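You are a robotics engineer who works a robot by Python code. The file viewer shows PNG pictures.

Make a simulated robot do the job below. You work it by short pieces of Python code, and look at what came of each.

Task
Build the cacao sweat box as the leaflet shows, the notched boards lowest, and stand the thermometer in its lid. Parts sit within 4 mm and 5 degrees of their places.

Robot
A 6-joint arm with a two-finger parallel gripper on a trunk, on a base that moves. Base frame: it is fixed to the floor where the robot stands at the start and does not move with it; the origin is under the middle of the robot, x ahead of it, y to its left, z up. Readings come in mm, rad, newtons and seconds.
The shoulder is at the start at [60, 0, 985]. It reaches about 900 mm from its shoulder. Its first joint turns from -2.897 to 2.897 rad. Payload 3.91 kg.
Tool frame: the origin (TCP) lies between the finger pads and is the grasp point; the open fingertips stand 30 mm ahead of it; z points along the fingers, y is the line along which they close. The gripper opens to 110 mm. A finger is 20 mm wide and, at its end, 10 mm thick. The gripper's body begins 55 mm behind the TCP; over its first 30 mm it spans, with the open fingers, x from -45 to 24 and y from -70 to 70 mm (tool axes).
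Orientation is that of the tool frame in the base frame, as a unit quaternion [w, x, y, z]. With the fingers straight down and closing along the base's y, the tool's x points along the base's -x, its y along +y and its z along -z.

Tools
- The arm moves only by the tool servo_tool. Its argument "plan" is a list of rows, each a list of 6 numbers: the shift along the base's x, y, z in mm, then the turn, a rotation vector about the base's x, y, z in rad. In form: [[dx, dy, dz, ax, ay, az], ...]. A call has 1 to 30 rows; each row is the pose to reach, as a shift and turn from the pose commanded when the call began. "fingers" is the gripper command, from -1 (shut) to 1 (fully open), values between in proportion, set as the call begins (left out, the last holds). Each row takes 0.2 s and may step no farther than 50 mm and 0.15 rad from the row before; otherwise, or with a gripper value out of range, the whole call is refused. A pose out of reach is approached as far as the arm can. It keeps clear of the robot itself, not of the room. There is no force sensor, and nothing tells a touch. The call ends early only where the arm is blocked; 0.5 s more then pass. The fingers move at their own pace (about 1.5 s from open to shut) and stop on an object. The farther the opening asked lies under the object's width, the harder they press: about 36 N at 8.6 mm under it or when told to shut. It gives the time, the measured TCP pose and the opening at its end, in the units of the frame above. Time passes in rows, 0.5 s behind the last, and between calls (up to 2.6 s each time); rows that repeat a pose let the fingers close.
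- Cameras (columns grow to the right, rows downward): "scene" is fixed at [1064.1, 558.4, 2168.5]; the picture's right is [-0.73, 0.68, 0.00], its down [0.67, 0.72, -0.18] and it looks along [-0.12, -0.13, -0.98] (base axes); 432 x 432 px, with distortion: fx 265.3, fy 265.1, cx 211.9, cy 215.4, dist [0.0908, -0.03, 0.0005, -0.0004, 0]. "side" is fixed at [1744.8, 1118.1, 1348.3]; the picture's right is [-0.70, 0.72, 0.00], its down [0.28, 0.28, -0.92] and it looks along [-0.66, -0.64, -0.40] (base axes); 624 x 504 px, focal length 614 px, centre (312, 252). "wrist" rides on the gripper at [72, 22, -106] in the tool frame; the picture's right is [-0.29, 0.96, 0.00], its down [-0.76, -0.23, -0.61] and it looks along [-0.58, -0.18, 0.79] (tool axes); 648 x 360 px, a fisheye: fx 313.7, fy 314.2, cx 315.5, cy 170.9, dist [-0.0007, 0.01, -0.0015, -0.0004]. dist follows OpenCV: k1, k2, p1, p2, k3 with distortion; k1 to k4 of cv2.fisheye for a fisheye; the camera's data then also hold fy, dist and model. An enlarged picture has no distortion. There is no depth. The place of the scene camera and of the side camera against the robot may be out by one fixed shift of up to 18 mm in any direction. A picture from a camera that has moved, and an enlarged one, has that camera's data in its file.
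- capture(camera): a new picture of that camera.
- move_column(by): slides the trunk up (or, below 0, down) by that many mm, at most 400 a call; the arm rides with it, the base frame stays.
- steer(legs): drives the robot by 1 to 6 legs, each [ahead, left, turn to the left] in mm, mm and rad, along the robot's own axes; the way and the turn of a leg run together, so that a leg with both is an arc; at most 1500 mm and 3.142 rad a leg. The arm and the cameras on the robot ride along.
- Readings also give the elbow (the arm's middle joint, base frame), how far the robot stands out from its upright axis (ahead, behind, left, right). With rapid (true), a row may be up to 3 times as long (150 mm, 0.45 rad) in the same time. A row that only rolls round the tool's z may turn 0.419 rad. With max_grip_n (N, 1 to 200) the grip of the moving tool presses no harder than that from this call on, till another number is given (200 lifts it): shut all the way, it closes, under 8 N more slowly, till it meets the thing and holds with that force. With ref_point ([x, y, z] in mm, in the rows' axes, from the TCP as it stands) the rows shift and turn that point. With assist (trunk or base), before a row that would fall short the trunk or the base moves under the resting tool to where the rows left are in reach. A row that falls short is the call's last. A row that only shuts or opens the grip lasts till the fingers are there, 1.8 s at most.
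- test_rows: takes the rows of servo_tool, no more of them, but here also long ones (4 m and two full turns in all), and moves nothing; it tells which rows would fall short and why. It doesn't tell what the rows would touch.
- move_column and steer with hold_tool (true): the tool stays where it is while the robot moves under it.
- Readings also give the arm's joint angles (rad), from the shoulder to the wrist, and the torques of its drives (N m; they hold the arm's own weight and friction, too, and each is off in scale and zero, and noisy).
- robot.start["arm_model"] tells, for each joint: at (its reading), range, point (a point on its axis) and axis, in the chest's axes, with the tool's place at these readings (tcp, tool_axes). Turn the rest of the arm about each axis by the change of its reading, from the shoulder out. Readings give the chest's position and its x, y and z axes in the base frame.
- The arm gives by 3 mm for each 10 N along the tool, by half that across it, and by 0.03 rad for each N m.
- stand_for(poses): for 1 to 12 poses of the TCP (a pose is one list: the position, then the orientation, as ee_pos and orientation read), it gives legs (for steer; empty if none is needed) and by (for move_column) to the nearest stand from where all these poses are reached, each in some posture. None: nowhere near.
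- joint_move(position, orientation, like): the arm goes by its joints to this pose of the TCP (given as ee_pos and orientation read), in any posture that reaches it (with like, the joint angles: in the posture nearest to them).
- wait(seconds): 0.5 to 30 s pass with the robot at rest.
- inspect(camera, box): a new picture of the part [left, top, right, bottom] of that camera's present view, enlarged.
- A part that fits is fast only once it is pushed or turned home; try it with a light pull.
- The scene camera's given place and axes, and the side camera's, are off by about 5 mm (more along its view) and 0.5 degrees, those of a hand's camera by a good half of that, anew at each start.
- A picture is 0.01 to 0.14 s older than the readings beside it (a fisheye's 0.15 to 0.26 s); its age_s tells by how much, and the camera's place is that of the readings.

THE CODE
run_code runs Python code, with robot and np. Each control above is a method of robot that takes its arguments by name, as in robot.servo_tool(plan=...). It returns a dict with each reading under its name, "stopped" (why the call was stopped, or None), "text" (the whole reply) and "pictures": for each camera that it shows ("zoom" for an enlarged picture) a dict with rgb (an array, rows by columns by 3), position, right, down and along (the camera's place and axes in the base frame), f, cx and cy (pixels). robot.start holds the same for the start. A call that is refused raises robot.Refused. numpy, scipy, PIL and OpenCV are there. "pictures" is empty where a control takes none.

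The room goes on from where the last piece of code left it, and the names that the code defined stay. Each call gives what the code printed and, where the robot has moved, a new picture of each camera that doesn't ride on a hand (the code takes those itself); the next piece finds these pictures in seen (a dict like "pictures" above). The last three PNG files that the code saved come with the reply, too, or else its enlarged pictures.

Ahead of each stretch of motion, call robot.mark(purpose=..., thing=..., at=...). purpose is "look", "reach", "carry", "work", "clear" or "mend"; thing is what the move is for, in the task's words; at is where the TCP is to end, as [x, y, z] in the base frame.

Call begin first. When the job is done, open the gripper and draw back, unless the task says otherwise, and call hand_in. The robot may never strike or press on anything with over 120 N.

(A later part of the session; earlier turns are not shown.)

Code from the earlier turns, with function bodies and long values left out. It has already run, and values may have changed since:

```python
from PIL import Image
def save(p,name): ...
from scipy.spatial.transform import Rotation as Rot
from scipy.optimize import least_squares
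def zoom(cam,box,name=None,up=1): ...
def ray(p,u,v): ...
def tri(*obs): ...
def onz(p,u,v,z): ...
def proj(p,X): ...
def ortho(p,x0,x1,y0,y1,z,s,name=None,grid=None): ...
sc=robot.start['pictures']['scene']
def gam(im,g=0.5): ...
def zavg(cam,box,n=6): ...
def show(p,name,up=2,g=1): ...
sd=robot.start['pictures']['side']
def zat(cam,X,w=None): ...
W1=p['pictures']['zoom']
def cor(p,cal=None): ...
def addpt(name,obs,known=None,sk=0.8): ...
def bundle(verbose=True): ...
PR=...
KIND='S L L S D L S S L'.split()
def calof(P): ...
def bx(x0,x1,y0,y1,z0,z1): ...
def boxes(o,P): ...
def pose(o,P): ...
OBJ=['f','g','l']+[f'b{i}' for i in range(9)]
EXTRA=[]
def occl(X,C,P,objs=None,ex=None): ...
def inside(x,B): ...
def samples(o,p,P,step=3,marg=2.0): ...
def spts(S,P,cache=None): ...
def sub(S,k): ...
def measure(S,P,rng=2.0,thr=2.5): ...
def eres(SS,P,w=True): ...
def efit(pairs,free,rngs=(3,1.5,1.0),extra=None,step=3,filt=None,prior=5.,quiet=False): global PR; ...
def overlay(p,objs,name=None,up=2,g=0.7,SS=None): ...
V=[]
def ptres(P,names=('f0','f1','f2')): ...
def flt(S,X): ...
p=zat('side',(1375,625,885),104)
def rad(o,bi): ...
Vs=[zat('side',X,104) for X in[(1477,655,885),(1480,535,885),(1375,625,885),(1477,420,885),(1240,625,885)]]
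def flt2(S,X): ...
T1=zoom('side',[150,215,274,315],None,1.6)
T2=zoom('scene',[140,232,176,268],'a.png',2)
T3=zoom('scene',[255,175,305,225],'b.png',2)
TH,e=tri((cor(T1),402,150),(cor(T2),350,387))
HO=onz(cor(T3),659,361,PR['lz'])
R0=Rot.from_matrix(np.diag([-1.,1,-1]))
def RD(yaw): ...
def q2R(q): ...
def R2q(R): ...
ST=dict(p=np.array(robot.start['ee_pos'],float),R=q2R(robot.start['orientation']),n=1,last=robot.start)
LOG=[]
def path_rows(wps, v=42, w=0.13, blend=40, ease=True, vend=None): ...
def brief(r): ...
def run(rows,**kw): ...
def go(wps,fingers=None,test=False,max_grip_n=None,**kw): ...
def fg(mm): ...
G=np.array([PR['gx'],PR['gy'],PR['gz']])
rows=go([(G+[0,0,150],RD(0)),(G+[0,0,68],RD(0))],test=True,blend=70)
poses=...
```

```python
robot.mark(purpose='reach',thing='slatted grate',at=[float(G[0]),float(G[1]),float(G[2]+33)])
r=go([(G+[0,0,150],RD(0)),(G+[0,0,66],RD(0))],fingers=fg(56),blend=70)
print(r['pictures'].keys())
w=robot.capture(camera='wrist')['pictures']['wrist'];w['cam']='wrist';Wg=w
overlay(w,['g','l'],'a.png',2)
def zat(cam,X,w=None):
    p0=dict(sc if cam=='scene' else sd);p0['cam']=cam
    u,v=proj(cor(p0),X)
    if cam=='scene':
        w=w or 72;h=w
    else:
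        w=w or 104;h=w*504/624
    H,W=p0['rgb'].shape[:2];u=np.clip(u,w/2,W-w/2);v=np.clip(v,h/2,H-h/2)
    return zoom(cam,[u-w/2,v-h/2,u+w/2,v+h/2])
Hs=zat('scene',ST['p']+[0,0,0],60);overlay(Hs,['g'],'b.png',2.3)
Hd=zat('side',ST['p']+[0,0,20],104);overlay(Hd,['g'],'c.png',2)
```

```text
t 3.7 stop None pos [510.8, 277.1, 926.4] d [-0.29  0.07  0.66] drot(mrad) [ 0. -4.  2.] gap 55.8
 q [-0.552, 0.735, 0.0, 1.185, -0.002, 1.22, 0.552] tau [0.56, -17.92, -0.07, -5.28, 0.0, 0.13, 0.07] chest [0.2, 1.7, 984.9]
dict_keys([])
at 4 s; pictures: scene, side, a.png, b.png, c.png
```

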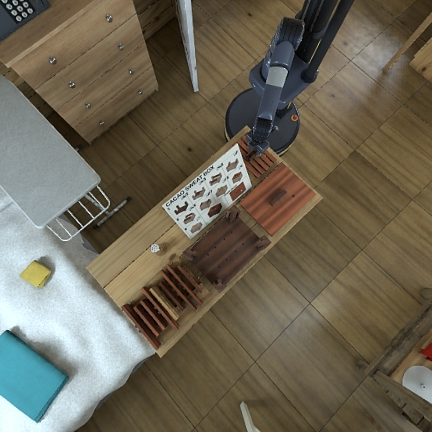

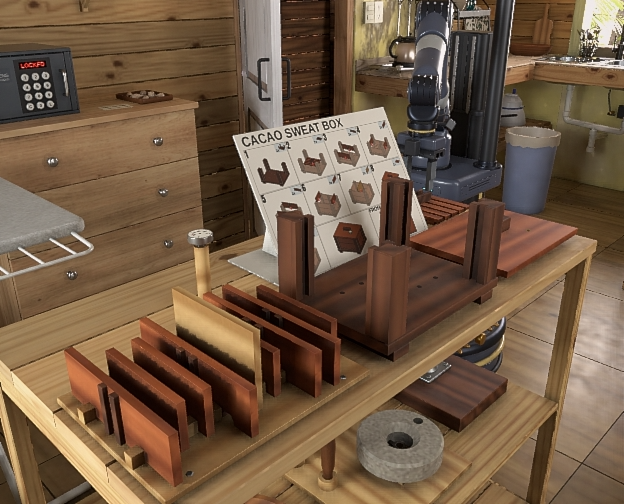

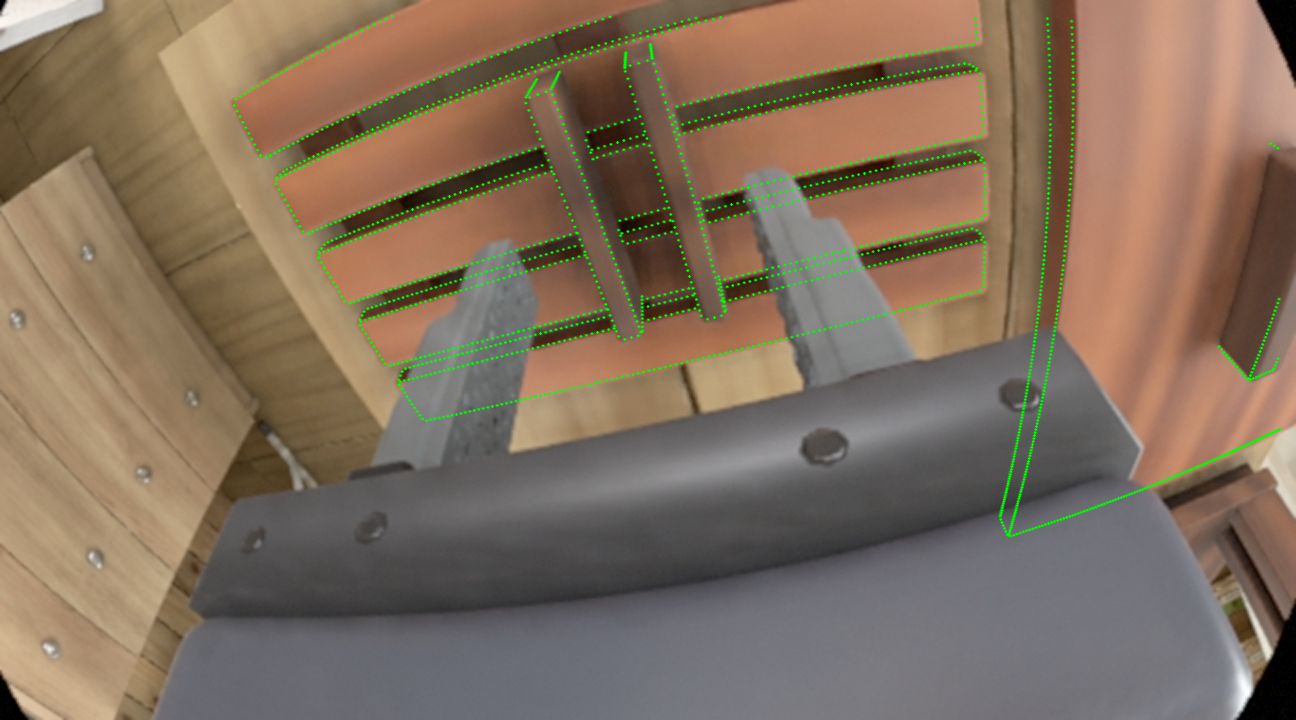

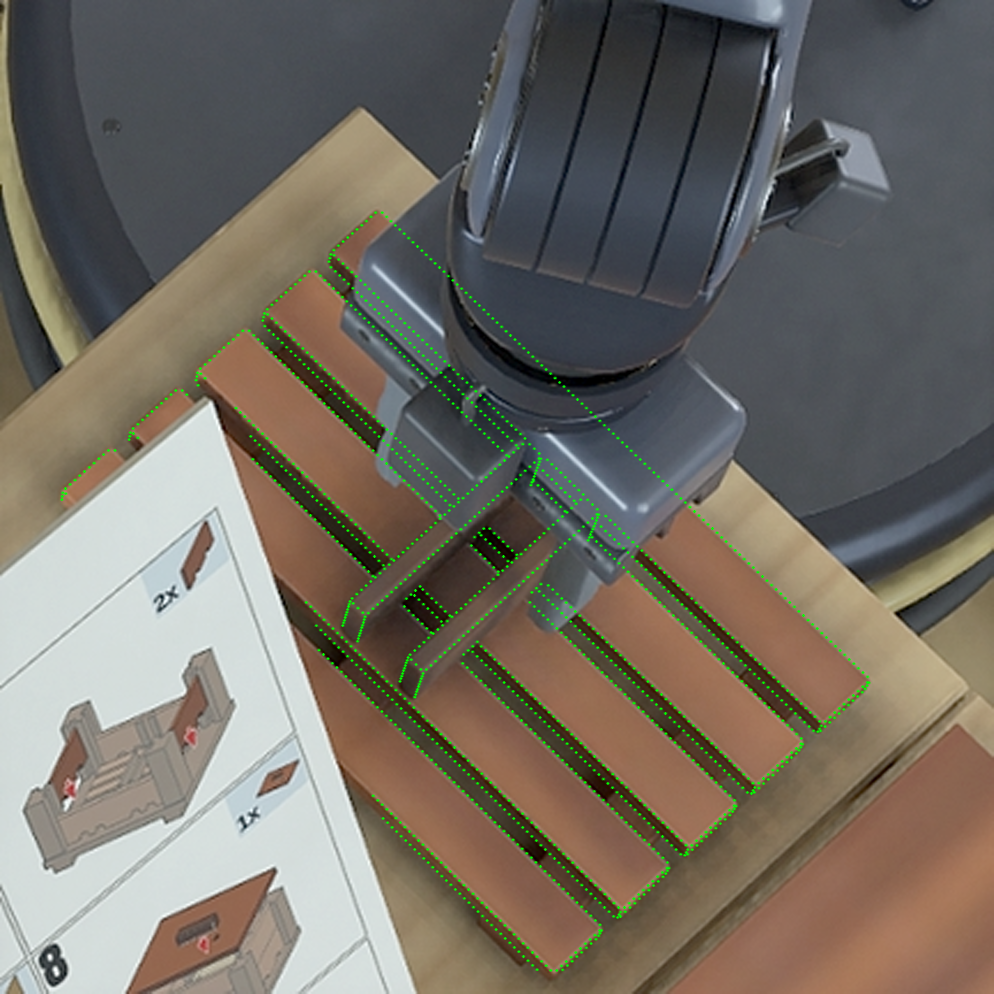

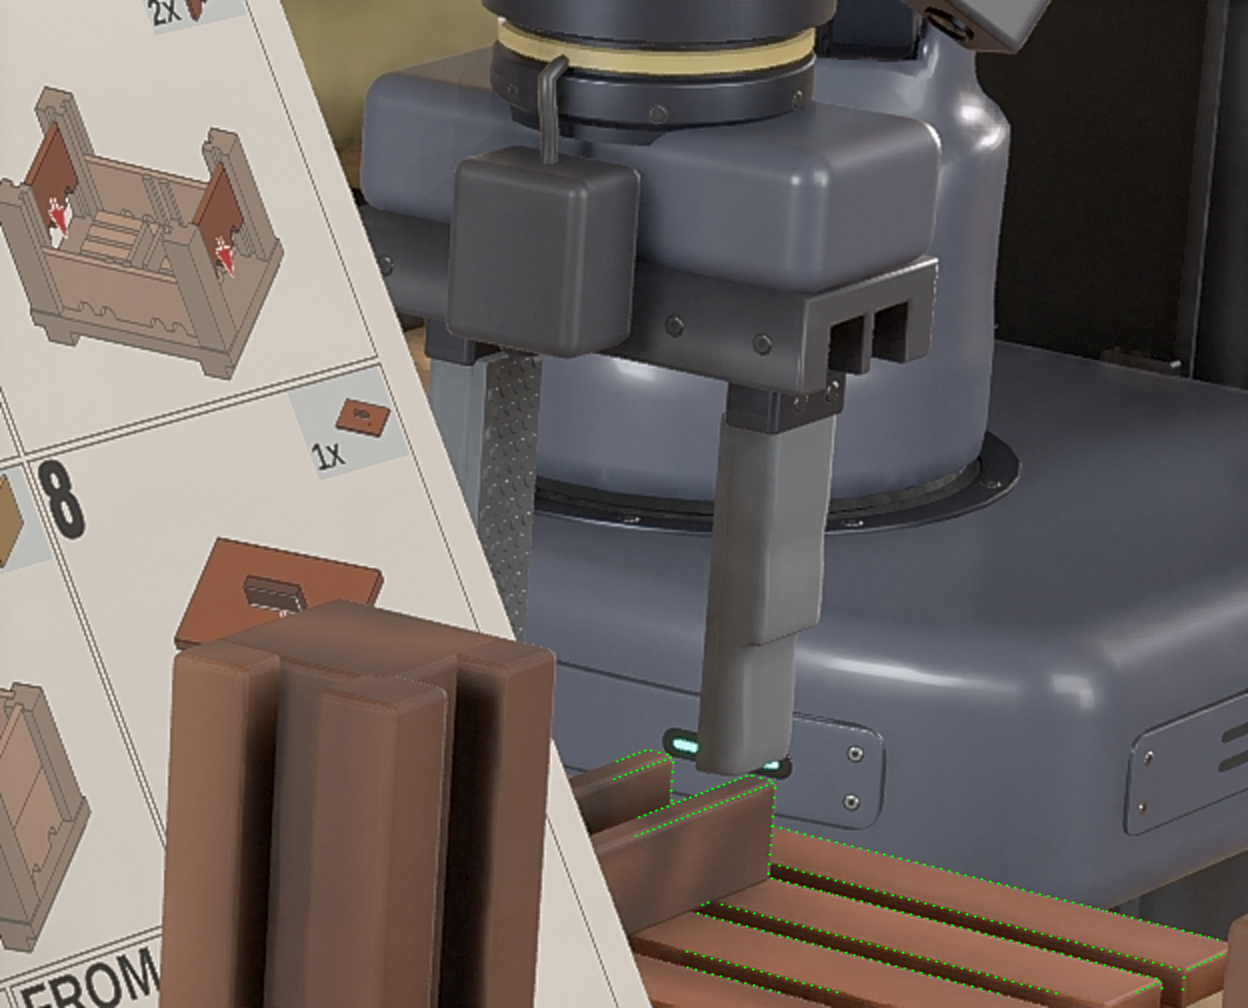

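```python
X,e=tri((cor(Hd),698*.5,767*.5),(cor(Hs),528/2.3,610/2.3));print(X,e,X-(ST['p']+[10,27.9,-30]))
def wpose(p):
    return p['position'],np.stack([p['right'],p['down'],p['along']],1)
print(wpose(Wg), ST['last']['ee_pos'])
Rt=q2R(ST['last']['orientation']).as_matrix()
print(Rt.T@(Wg['position']-ST['last']['ee_pos']),np.round(Rt.T@wpose(Wg)[1],4).tolist())
Rt=q2R(robot.start['orientation']).as_matrix()
print(Rt.T@(W1['position']-robot.start['ee_pos']),np.round(Rt.T@wpose(W1)[1],4).tolist())
```

```text
[518.53 304.13 897.47] [0.2, 0.2] [-2.56 -0.81  1.73]
(array([ 438.3,  297.9, 1033.3]), array([[ 0.29,  0.76,  0.58],
       [ 0.96, -0.23, -0.18],
       [-0.  ,  0.61, -0.79]])) [510.8, 277.1, 926.4]
[  72.03   20.94 -107.19] [[-0.2913, -0.7617, -0.579], [0.9566, -0.2292, -0.1797], [0.0043, -0.6062, 0.7953]]
[  72.04   22.64 -107.74] [[-0.2924, -0.7617, -0.5783], [0.9562, -0.2314, -0.1789], [0.0024, -0.6053, 0.796]]
at 4 s; pictures: none, as the robot has not moved
```

```python
def grip(f,**kw): return run([[0,0,0,0,0,0]],fingers=f,**kw)
r=go([(G+[0.8,0.3,32.5],RD(0))],v=20)
r=grip(-1)
w=robot.capture(camera='wrist')['pictures']['wrist'];w['cam']='wrist';Wg2=w
overlay(w,['g','l'],'a.png',2)
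Hd=zat('side',ST['p']+[0,0,0],104);overlay(Hd,['g'],'c.png',2)
```

```text
t 4.7 stop None pos [510.2, 275.3, 891.4] d [-1.69 -2.03 -0.84] drot(mrad) [-2.  0.  4.] gap 55.8
 q [-0.552, 0.782, 0.0, 1.218, -0.002, 1.141, 0.552] tau [-0.04, -18.52, -0.13, -5.42, -0.02, -0.02, 0.11] chest [0.2, 1.7, 984.9]
t 5.5 stop None pos [510.9, 277.6, 893.0] d [-0.99  0.27  0.76] drot(mrad) [-2.  2.  4.] gap 33.7
 q [-0.552, 0.782, 0.0, 1.215, -0.002, 1.145, 0.552] tau [-0.07, -18.25, -0.19, -5.32, 0.07, 0.05, 0.03] chest [0.2, 1.7, 984.9]
at 6 s; pictures: scene, side, a.png, c.png
```

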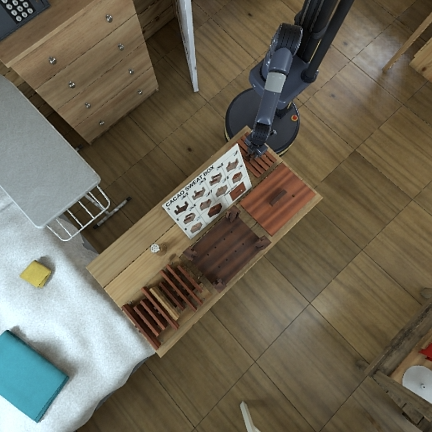

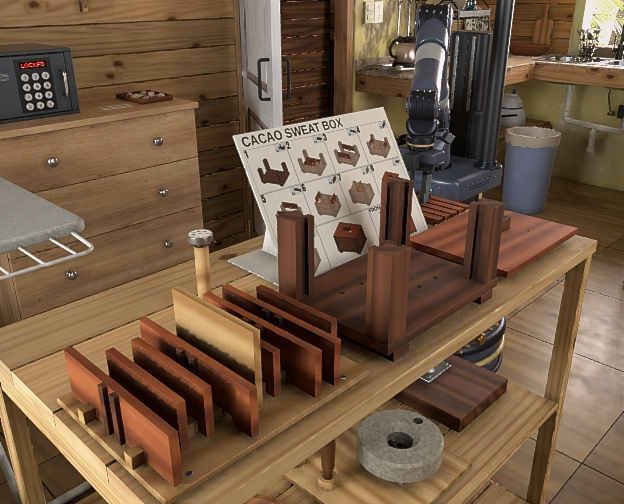

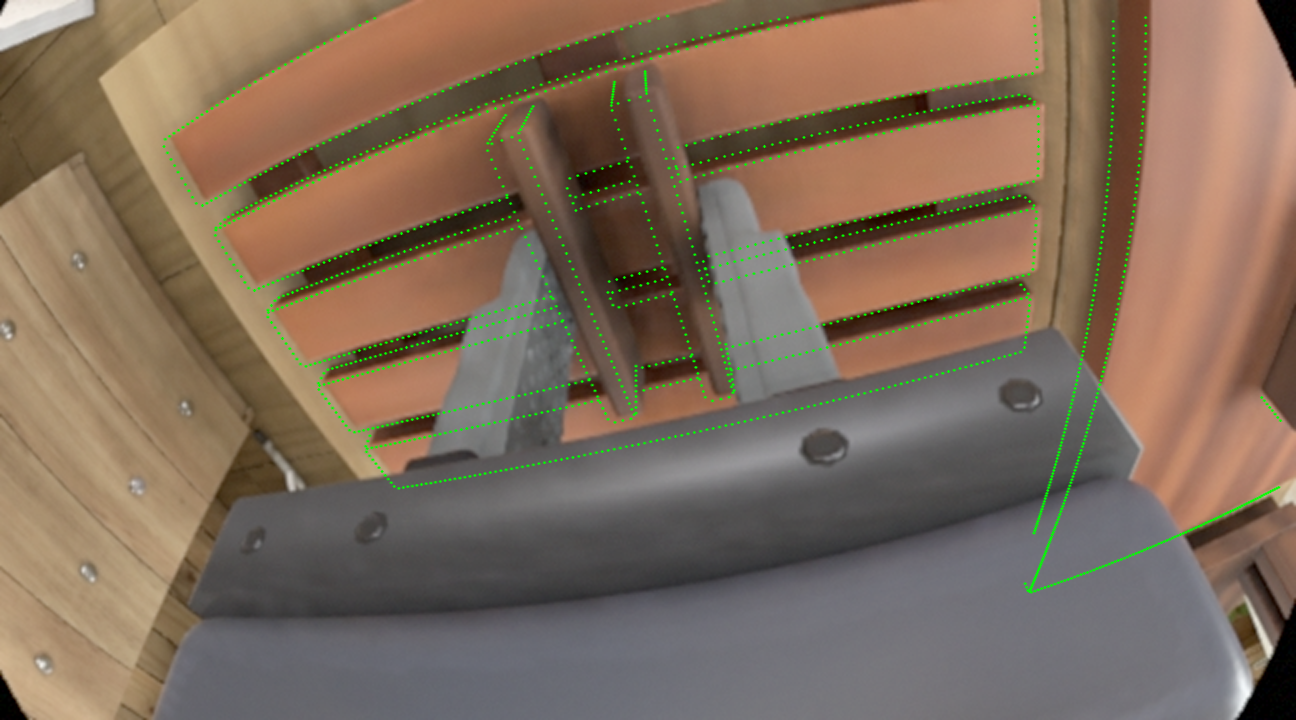

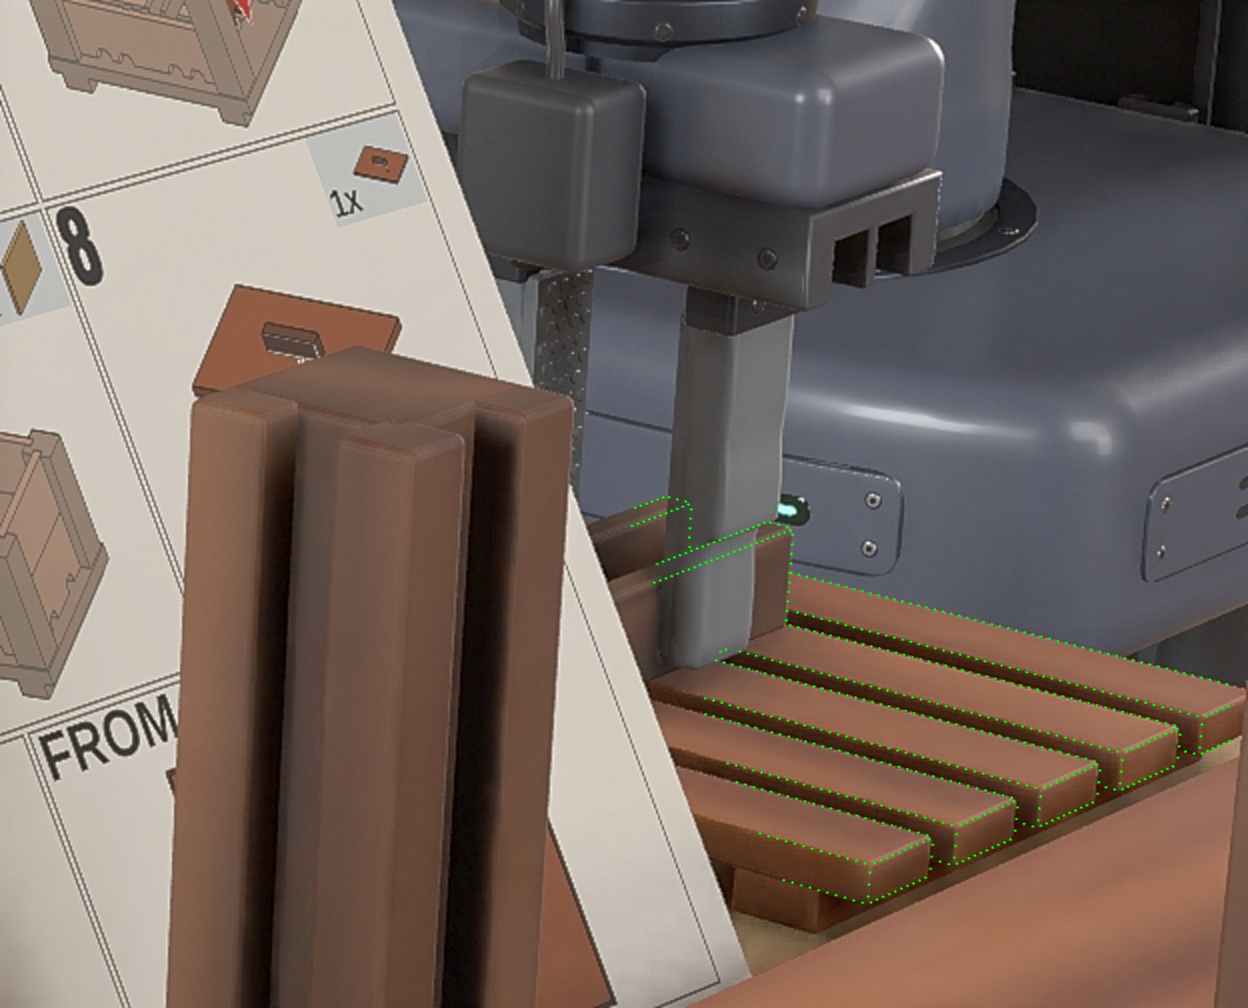

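```python
robot.mark(purpose='carry',thing='slatted grate',at=[957.5,538.,928.])
p0=ST['p'].copy()
r=go([(p0+[0,0,68],RD(0)),(np.array([482,-103,p0[2]+68]),RD(0))],blend=40)
r=robot.move_column(by=150);print(r['text'])
r=robot.steer(legs=[[0,690,0],[0,330*np.pi/2,-np.pi/2]]);print(r['text'])
```

```text
t 8.6 stop None pos [479.7, -103.6, 961.4] d [-2.3  -0.6   1.16] drot(mrad) [-4.  2.  4.] gap 33.2
 q [0.241, 0.459, 0.0, 1.511, -0.005, 1.173, -0.239] tau [-0.56, -14.03, -0.13, -5.75, -0.1, 0.0, 0.14] chest [0.5, 1.2, 983.5]
clock: 11.0
ee_pos: [479.7, -104.5, 1109.9]
orientation: [-0.001, -0.002, 1.0, -0.002]
finger_gap: 33.2
joint angles: [0.243, 0.459, 0.0, 1.511, -0.005, 1.171, -0.241]
joint torques: [0.06, -14.4, -0.2, -6.15, -0.06, 0.16, 0.13]
elbow: [192.0, -33.5, 1475.0]
trunk travel left (down, up): [-575.0, 15.0]
robot x, y, heading: [0.7, -0.9, 0.0]
stands out: [528.0, 296.0, 296.0, 296.0]
chest position: [0.8, -0.4, 1135.1]
chest axes: [[1.0, 0.0, -0.0007], [0.0, 1.0, -0.0002], [0.0007, 0.0002, 1.0]]
clock: 18.7
ee_pos: [224.9, 541.9, 1111.1]
orientation: [-0.002, 0.71, 0.704, -0.002]
finger_gap: 33.2
joint angles: [0.241, 0.459, 0.0, 1.511, -0.005, 1.173, -0.241]
joint torques: [0.36, -13.78, -0.09, -5.95, 0.03, 0.08, 0.04]
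elbow: [299.1, 828.6, 1476.7]
trunk travel left (down, up): [-575.0, 15.0]
robot x, y, heading: [335.2, 1020.9, -1.579]
stands out: [529.0, 296.0, 296.0, 296.0]
chest position: [334.4, 1020.3, 1135.3]
chest axes: [[-0.0112, -0.9999, -0.0007], [0.9999, -0.0112, 0.0], [0.0, -0.0007, 1.0]]
cut short: leg 2
at 19 s; pictures: scene, side
```

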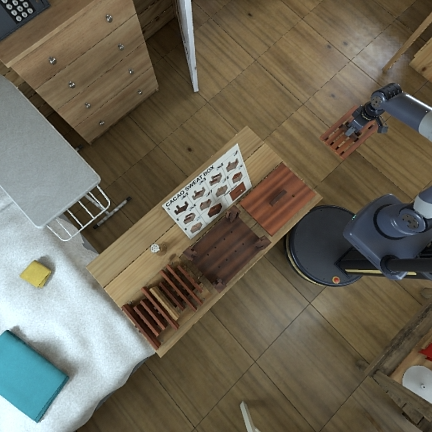

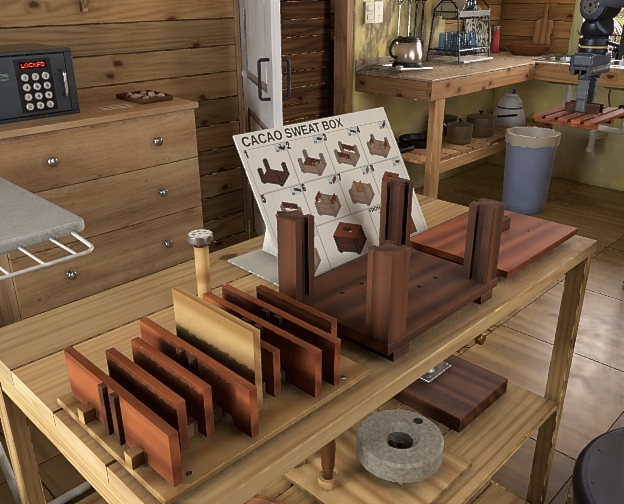

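```python
print(r['stopped'],{k:r[k] for k in r if k not in('pictures','text')}.keys())
r=robot.steer(legs=[[-2,725,0.009]]);print(r['text'])
ST.update(p=np.array(r['ee_pos'],float),R=q2R(r['orientation']),last=r)
```

```text
None dict_keys(['stopped', 'clock', 'ee_pos', 'orientation', 'finger_gap', 'joint angles', 'joint torques', 'elbow', 'trunk travel left (down, up)', 'robot x, y, heading', 'stands out', 'chest position', 'chest axes', 'cut short'])
clock: 22.9
ee_pos: [949.8, 538.0, 1111.6]
orientation: [-0.003, 0.708, 0.707, -0.001]
finger_gap: 0.0
joint angles: [0.241, 0.459, 0.0, 1.51, -0.005, 1.173, -0.241]
joint torques: [0.68, -12.76, -0.1, -5.09, -0.02, -0.01, 0.05]
elbow: [1021.1, 828.5, 1475.1]
trunk travel left (down, up): [-575.0, 15.0]
robot x, y, heading: [1053.2, 1017.2, -1.575]
stands out: [528.0, 296.0, 296.0, 296.0]
chest position: [1054.9, 1016.7, 1135.2]
chest axes: [[-0.0024, -1.0, -0.0006], [1.0, -0.0024, -0.0003], [0.0003, -0.0006, 1.0]]
at 23 s; pictures: scene, side
```

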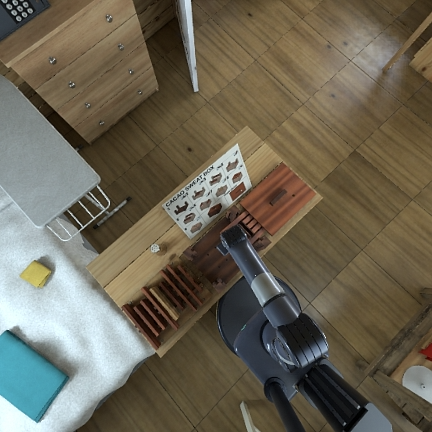

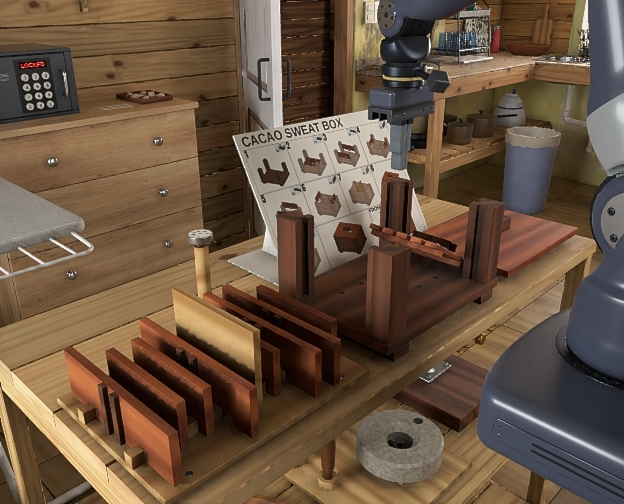

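```python
A1=zoom('side',[350,160,520,297]);overlay(A1,['f','l'],'a.png',2)
A2=zat('scene',(830,538,930),72);overlay(A2,['f','l'],'b.png',2.4)
w=robot.capture(camera='wrist')['pictures']['wrist'];w['cam']='wrist';overlay(w,['f'],'c.png',2)
import os;print(sorted(os.listdir('.'))[-20:])
```

```text
['.link', '.mark', '.new', '.shown', 'a.png', 'b.png', 'c.png', 'now.json', 'pics', 'printed.txt']
at 23 s; pictures: a.png, b.png, c.png
```

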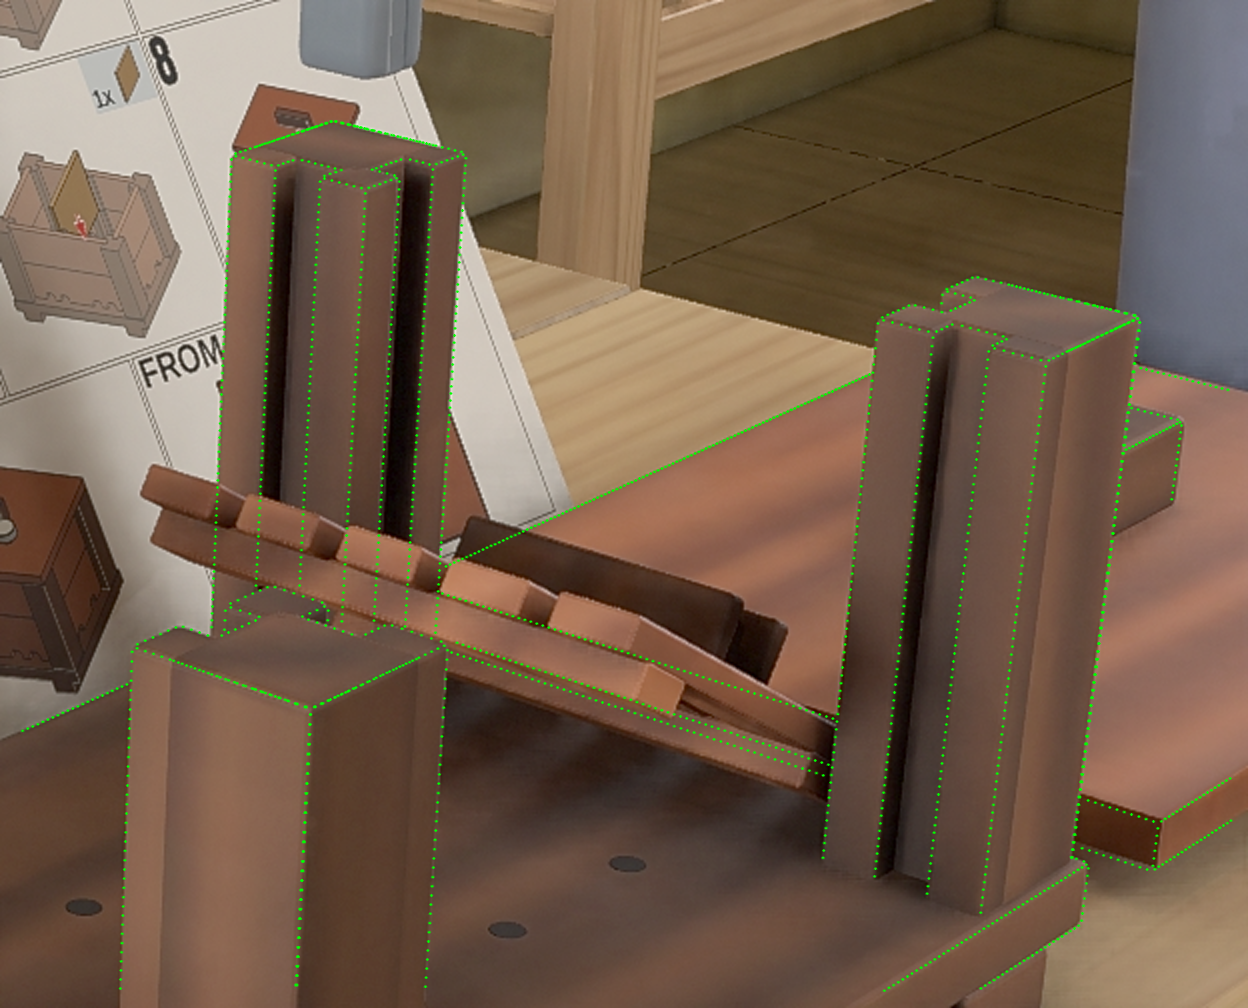

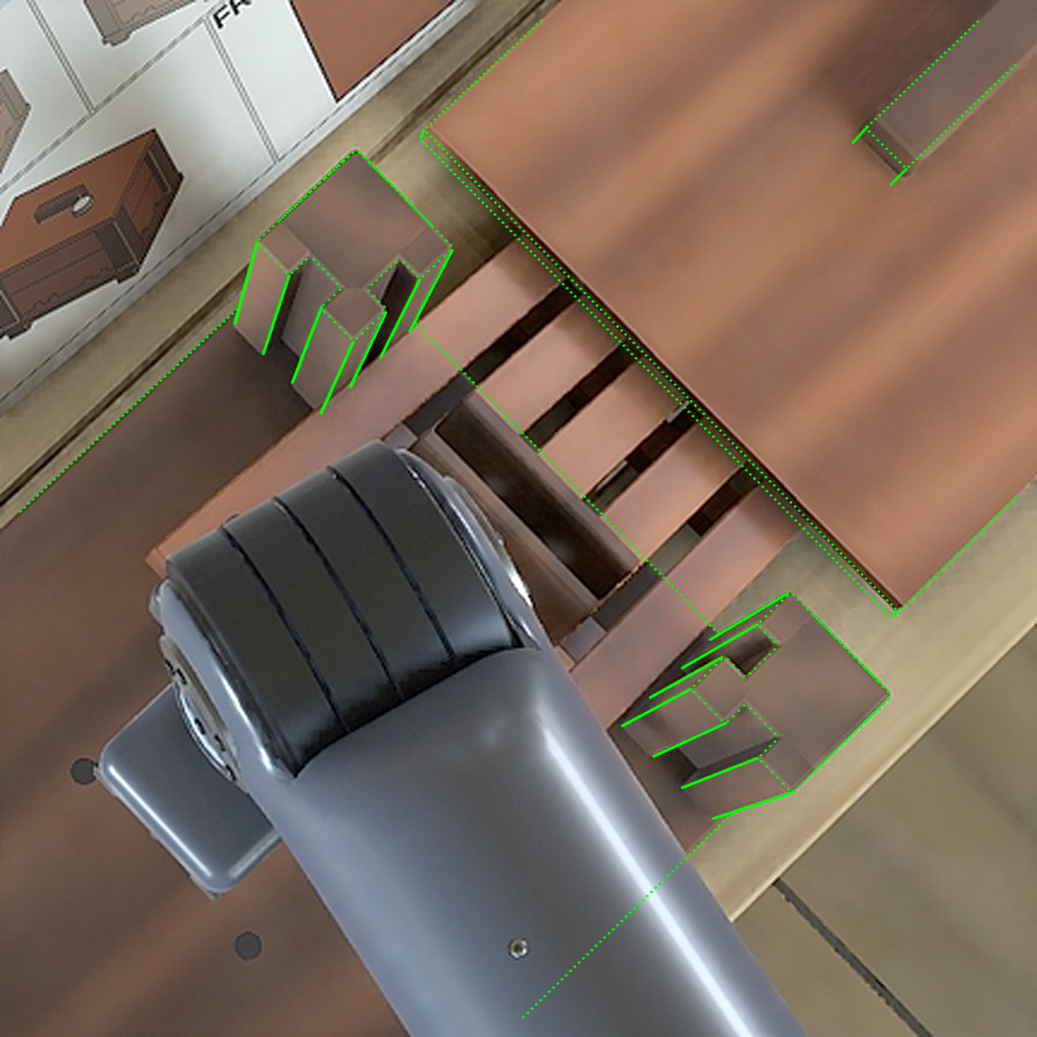

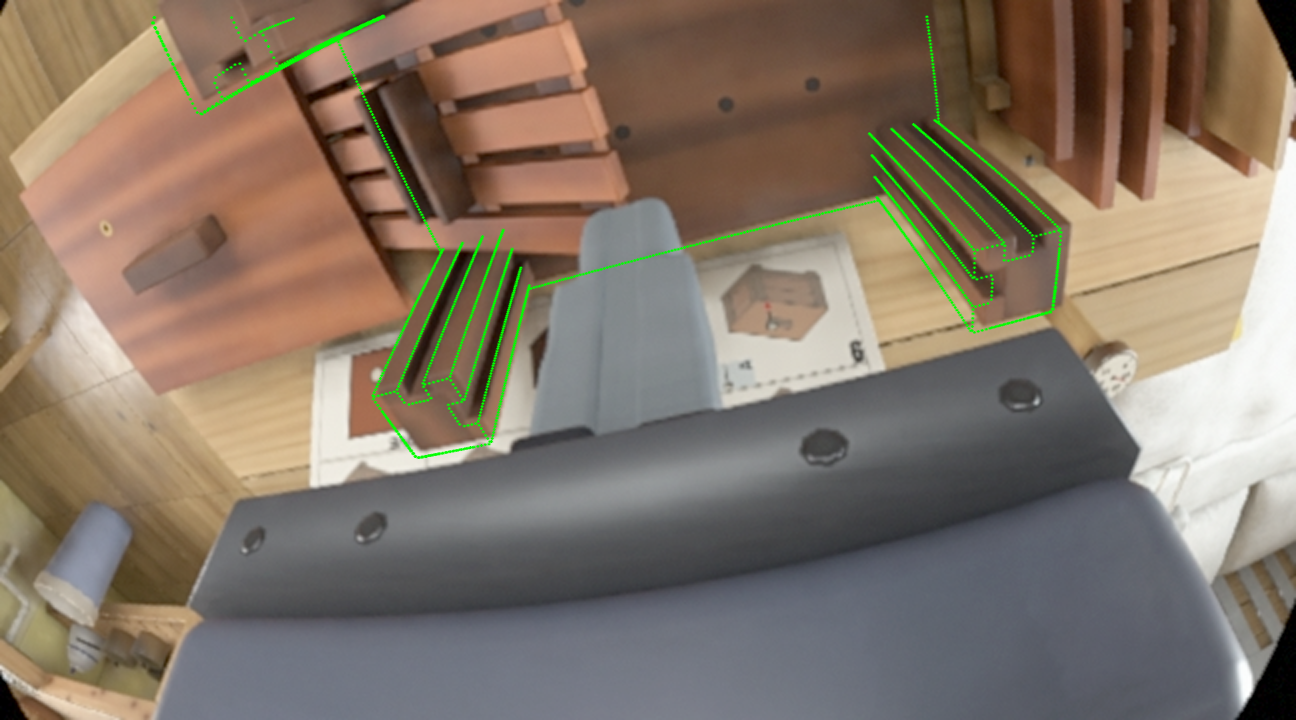

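```python
fs=sorted(os.listdir('pics'));print(fs[-22:])
sides=[f for f in fs if 'side' in f and f.endswith('png')];scenes=[f for f in fs if 'scene' in f and f.endswith('png')]
im=np.array(Image.open('pics/'+sides[-2]).convert('RGB'));p=dict(sd);p['cam']='side';p['rgb']=im
sv=dict(PR);PR.update(gx=224.9,gy=541.9,gz=1111.1-32.5,gyaw=-1579)
o=overlay(p,['g'],None,8);Image.fromarray(o[40*8:150*8,520*8:]).save('a.png')
im=np.array(Image.open('pics/'+scenes[-2]).convert('RGB'));p=dict(sc);p['cam']='scene';p['rgb']=im
o=overlay(p,['g'],None,8);Image.fromarray(o[80*8:170*8,310*8:410*8]).save('b.png')
PR.update(sv)
```

```text
['089_wrist.json', '089_wrist.png', '090_zoom.json', '090_zoom.png', '091_scene.json', '091_scene.png', '091_side.json', '091_side.png', '095_scene.json', '095_scene.png', '095_side.json', '095_side.png', '097_scene.json', '097_scene.png', '097_side.json', '097_side.png', '098_zoom.json', '098_zoom.png', '099_zoom.json', '099_zoom.png', '100_wrist.json', '100_wrist.png']
at 23 s; pictures: a.png, b.png
```

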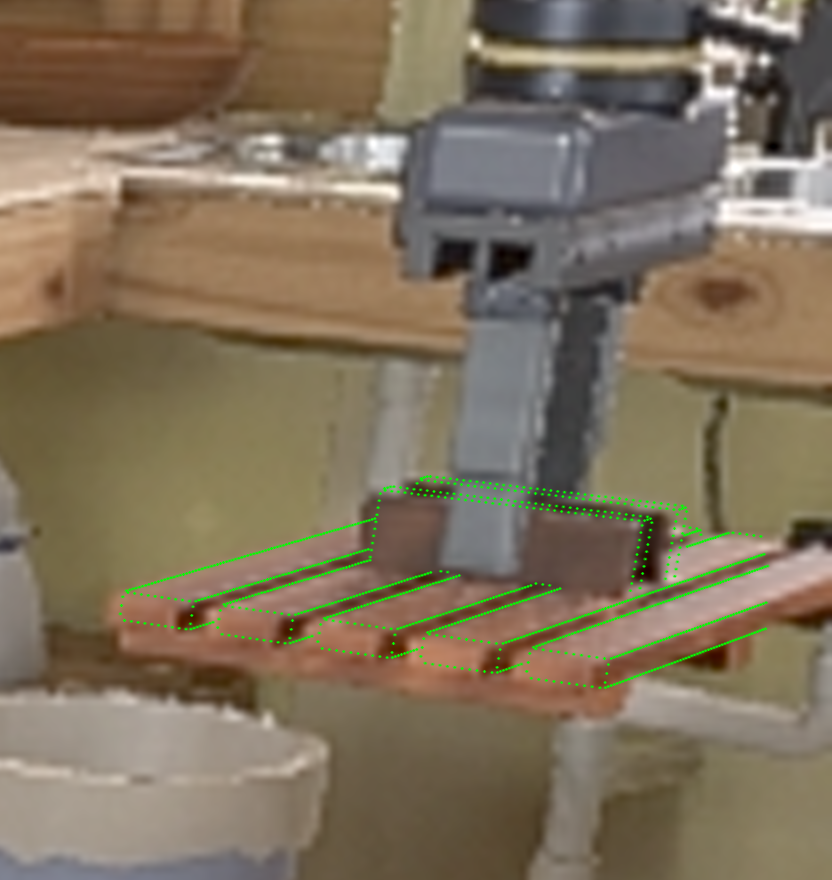

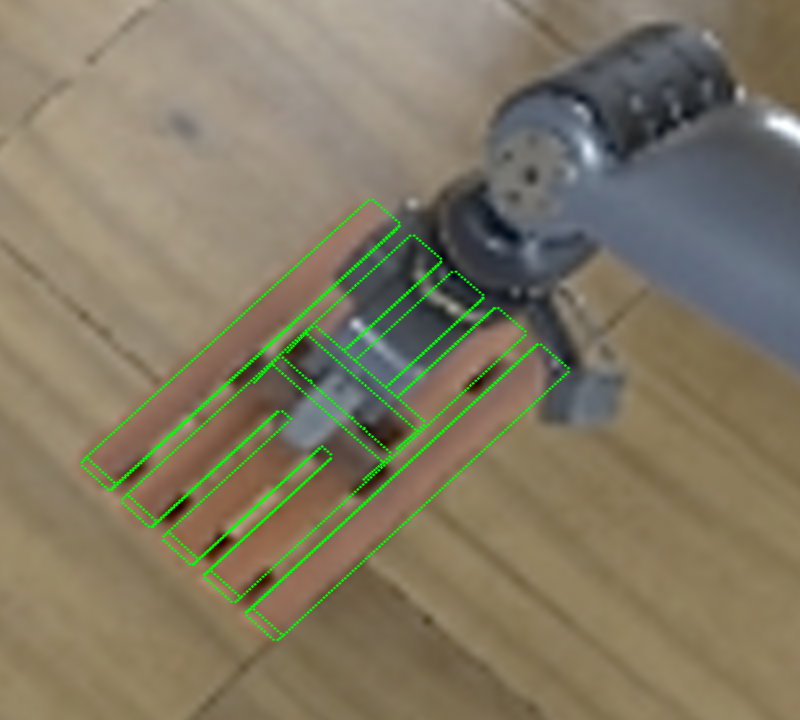

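```python
pA=cor(A1);pB=cor(A2)
# side picture points -> local grate coordinates (yaw -90: local y = +x world, local x = -y world)
hl=PR['GL']/2;hb=PR['GB']/2;sw=PR['SW']
obs=[(pA,(150/2,465/2),(hb,hl,0)),(pA,(640/2,616/2),(-hb,hl,0)),(pA,(563/2,593/2),(-hb+sw,hl,0)),(pA,(470/2,517/2),(39,16.5,21.8)),(pA,(742/2,600/2),(-39,16.5,21.8)),(pB,(146/2.4,558/2.4),(hb,hl,0)),(pB,(420/2.4,437/2.4),(39,16.5,21.8))]
def f(x):
    P=dict(PR);P.update(zip(['gx','gy','gz','gyaw','grx','gry'],x));R,t=pose('g',P)
    return np.concatenate([proj(p,R@np.array(l)+t)-uv for p,uv,l in obs])
s=least_squares(f,[815,538,905,-1570,0,-500]);print(s.x,s.fun)
PR.update(zip(['gx','gy','gz','gyaw','grx','gry'],s.x))
A3=zat('side',(870,500,930),104);A4=zat('side',(850,580,900),104);A5=zat('scene',(590,533,870),80)
def fl(S,X):
    k=np.ones(len(X),bool)
    if S['p']['cam']=='scene' and S['o']=='g': k&=X[:,0]<815
    return k
SS=efit([(o,p) for p in(A1,A2,A3,A4,A5) for o in 'gl'],'gx gy gz gyaw grx gry lx ly lz lyaw lrx lry'.split(),(3,1.5,1),filt=fl)
overlay(A1,['g','l'],'a.png',2);overlay(A2,['g','l'],'b.png',2.4)
R,t=pose('g',PR);print(R,t,[R@np.array([a,-hl,z])+t for a in(-hb,hb) for z in(0,-8.4)])
```

```text
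[  835.2    537.43   908.3  -1570.17     5.68  -552.92] [ 0.08  0.56  1.79  0.92 -0.99 -0.27  0.51  0.2  -3.38 -1.76  3.13 -2.21 -0.16  3.32]
n 2868 mad 0.19
gx=833.50(0.12) gy=536.15(0.07) gz=908.38(0.08) gyaw=-1570.08(0.88) grx=1.23(0.69) gry=-551.56(0.59) lx=588.28(0.07) ly=532.17(0.05) lz=867.75(0.08) lyaw=1.96(0.48) lrx=-0.68(0.66) lry=-0.12(0.52)
[[ 0.    0.85 -0.52]
 [-1.    0.   -0.  ]
 [-0.    0.52  0.85]] [833.5  536.15 908.38] [array([739.78, 606.75, 850.82]), array([744.18, 606.76, 843.66]), array([739.92, 465.46, 850.71]), array([744.32, 465.47, 843.55])]
at 23 s; pictures: a.png, b.png
```

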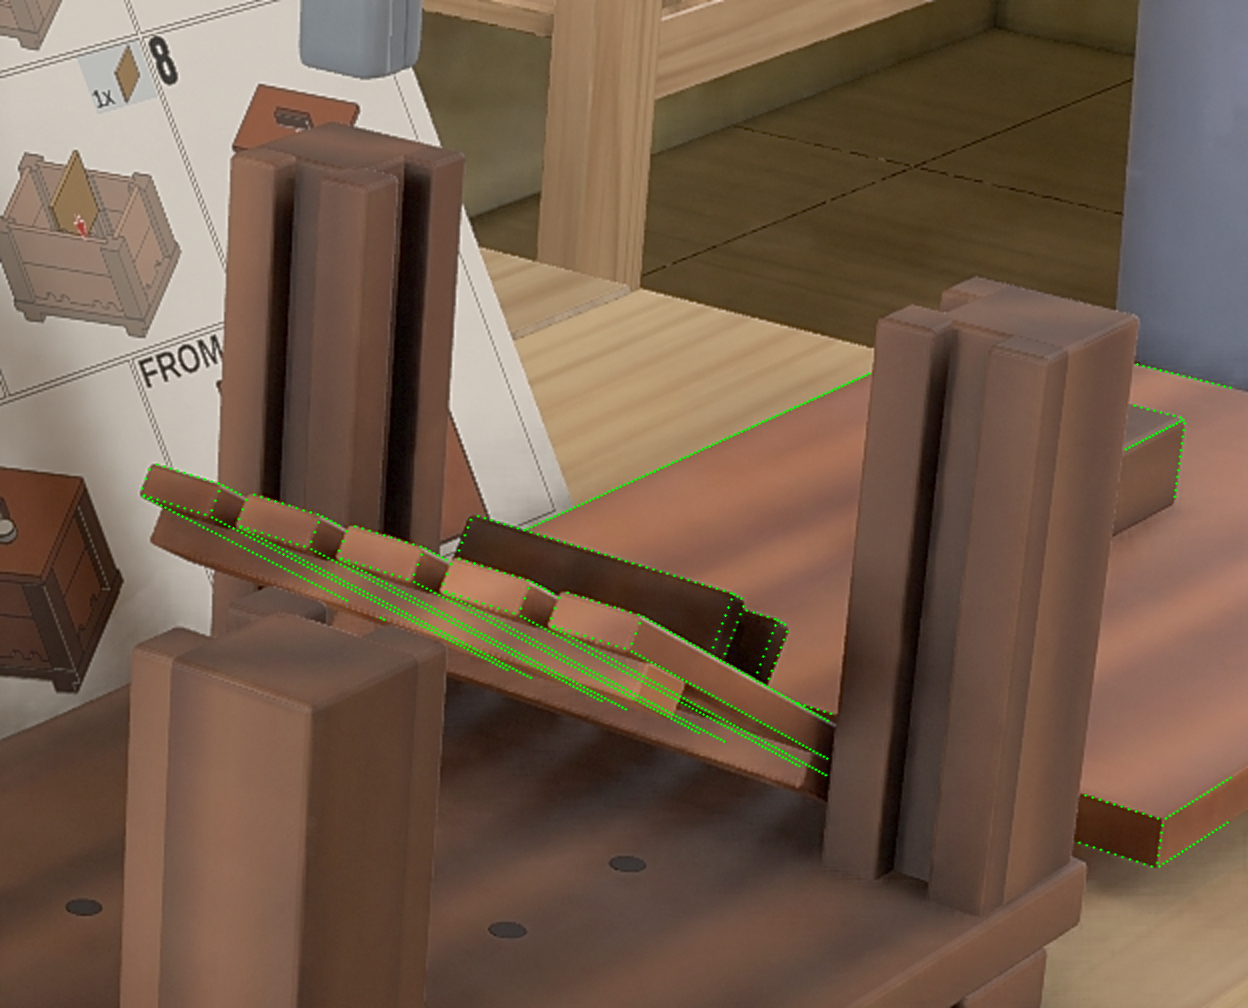

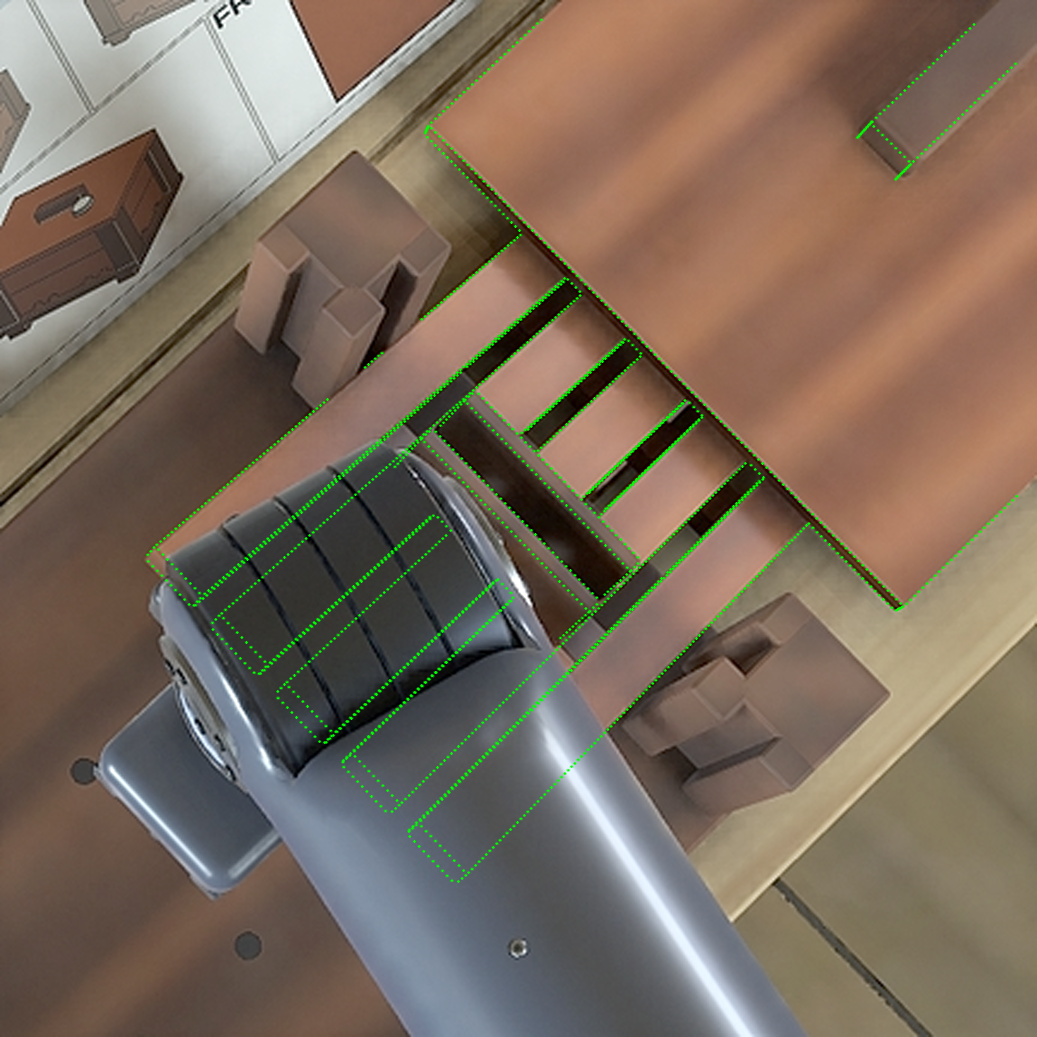

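```python
CAMT=np.array([72,22,-106.]);CAMR=Rot.from_matrix(np.array([[-0.292,-0.7617,-0.5786],[0.9564,-0.2303,-0.1793],[0.0033,-0.6058,0.7956]])).as_matrix()
def handboxes(gap):
    g=gap/2
    return np.array([bx(-24,24,-72,72,-55,-112),bx(-47,-20,-20,20,-55,-100),bx(-48,48,-48,48,-105,-260),bx(60,115,5,50,-112,-160)]+[bx(-13,13,s*(g-.5),s*(g+16),0,-56) for s in(-1,1)]+[bx(-11.5,11.5,s*(g-.5),s*(g+11.5),-1,31.5) for s in(-1,1)])
def sethand(r=None):
    r=r or ST['last'];p=np.array(r['ee_pos'],float);R=q2R(r['orientation']).as_matrix()
    L=[(R,p,handboxes(r['finger_gap']))]
    wr=p-205*R[:,2];el=np.array(r['elbow'],float);sh=np.array(r['chest position'])+60*np.array(r['chest axes'][0])
    for a,b,w in[(wr,el,58),(el,sh,70)]:
        d=b-a;n=np.linalg.norm(d);d/=n;y=np.cross([0,0,1],d);y/=np.linalg.norm(y)
        L.append((np.stack([d,y,np.cross(d,y)],1),a,np.array([bx(-50,n+50,-w,w,-w-5,w+5)])))
    EXTRA[1:]=L
def wcap():
    w=dict(robot.capture(camera='wrist')['pictures']['wrist']);w['cam']='wrist';return w
def wzoom(box):
    return zoom('wrist',box)
WL=[]
def wfit(objs,views=None,rngs=(5,2.5,1.2),filt=None,quiet=False):
    w=wcap();views=views or [w]
    for j in range(6): PR[f'wrist{j}']=WC0[j]
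    e=EXTRA[1];EXTRA[1]=(e[0],e[1],e[2][[0,1,4,5,6,7]])
    SS=efit([(o,p) for p in views for o in objs],[f'wrist{j}' for j in range(6)],rngs,filt=filt,prior=8,quiet=quiet,step=2)
    EXTRA[1]=e
    q=cor(w);Rc=np.stack([q['right'],q['down'],q['along']],1);pc=q['position']
    Rt=Rc@CAMR.T;pt=pc-Rt@CAMT
    WL.append((ST['p'].copy(),ST['R'],pc,Rc,ST['last']))
    Rm=ST['R'].as_matrix()
    print('cam in cmd tool frame',Rm.T@(pc-ST['p']),'rot',Rot.from_matrix(Rm.T@Rt).as_rotvec()*1e3,'| tcp-cmd',pt-ST['p'])
    return w
WC0=np.zeros(6)
sethand();w=wfit(['f','g','l','b0','b1','b2']);overlay(w,OBJ,'a.png',2)
F1=zat('side',ST['p']+[0,0,10],104);overlay(F1,['f'],'b.png',2)
for dx in(-10,0,10):
    for dy in (-10,10): print(dx,dy,proj(cor(F1),ST['p']+[dx,dy,-30])*2)
```

```text
n 3309 mad 1.08
wrist0=-5.76(0.10) wrist1=-0.86(0.20) wrist2=-2.56(0.08) wrist3=-15.76(0.62) wrist4=14.23(0.21) wrist5=-4.67(0.21)
cam in cmd tool frame [  76.45   16.93 -108.22] rot [ -6.7  -23.41 -14.15] | tcp-cmd [-3.3   1.68  3.82]
-10 -10 [593.64 769.48]
-10 10 [713.51 797.16]
0 -10 [548.59 783.9 ]
0 10 [668.67 811.96]
10 -10 [502.95 798.51]
10 10 [623.23 826.95]
at 23 s; pictures: a.png, b.png
```

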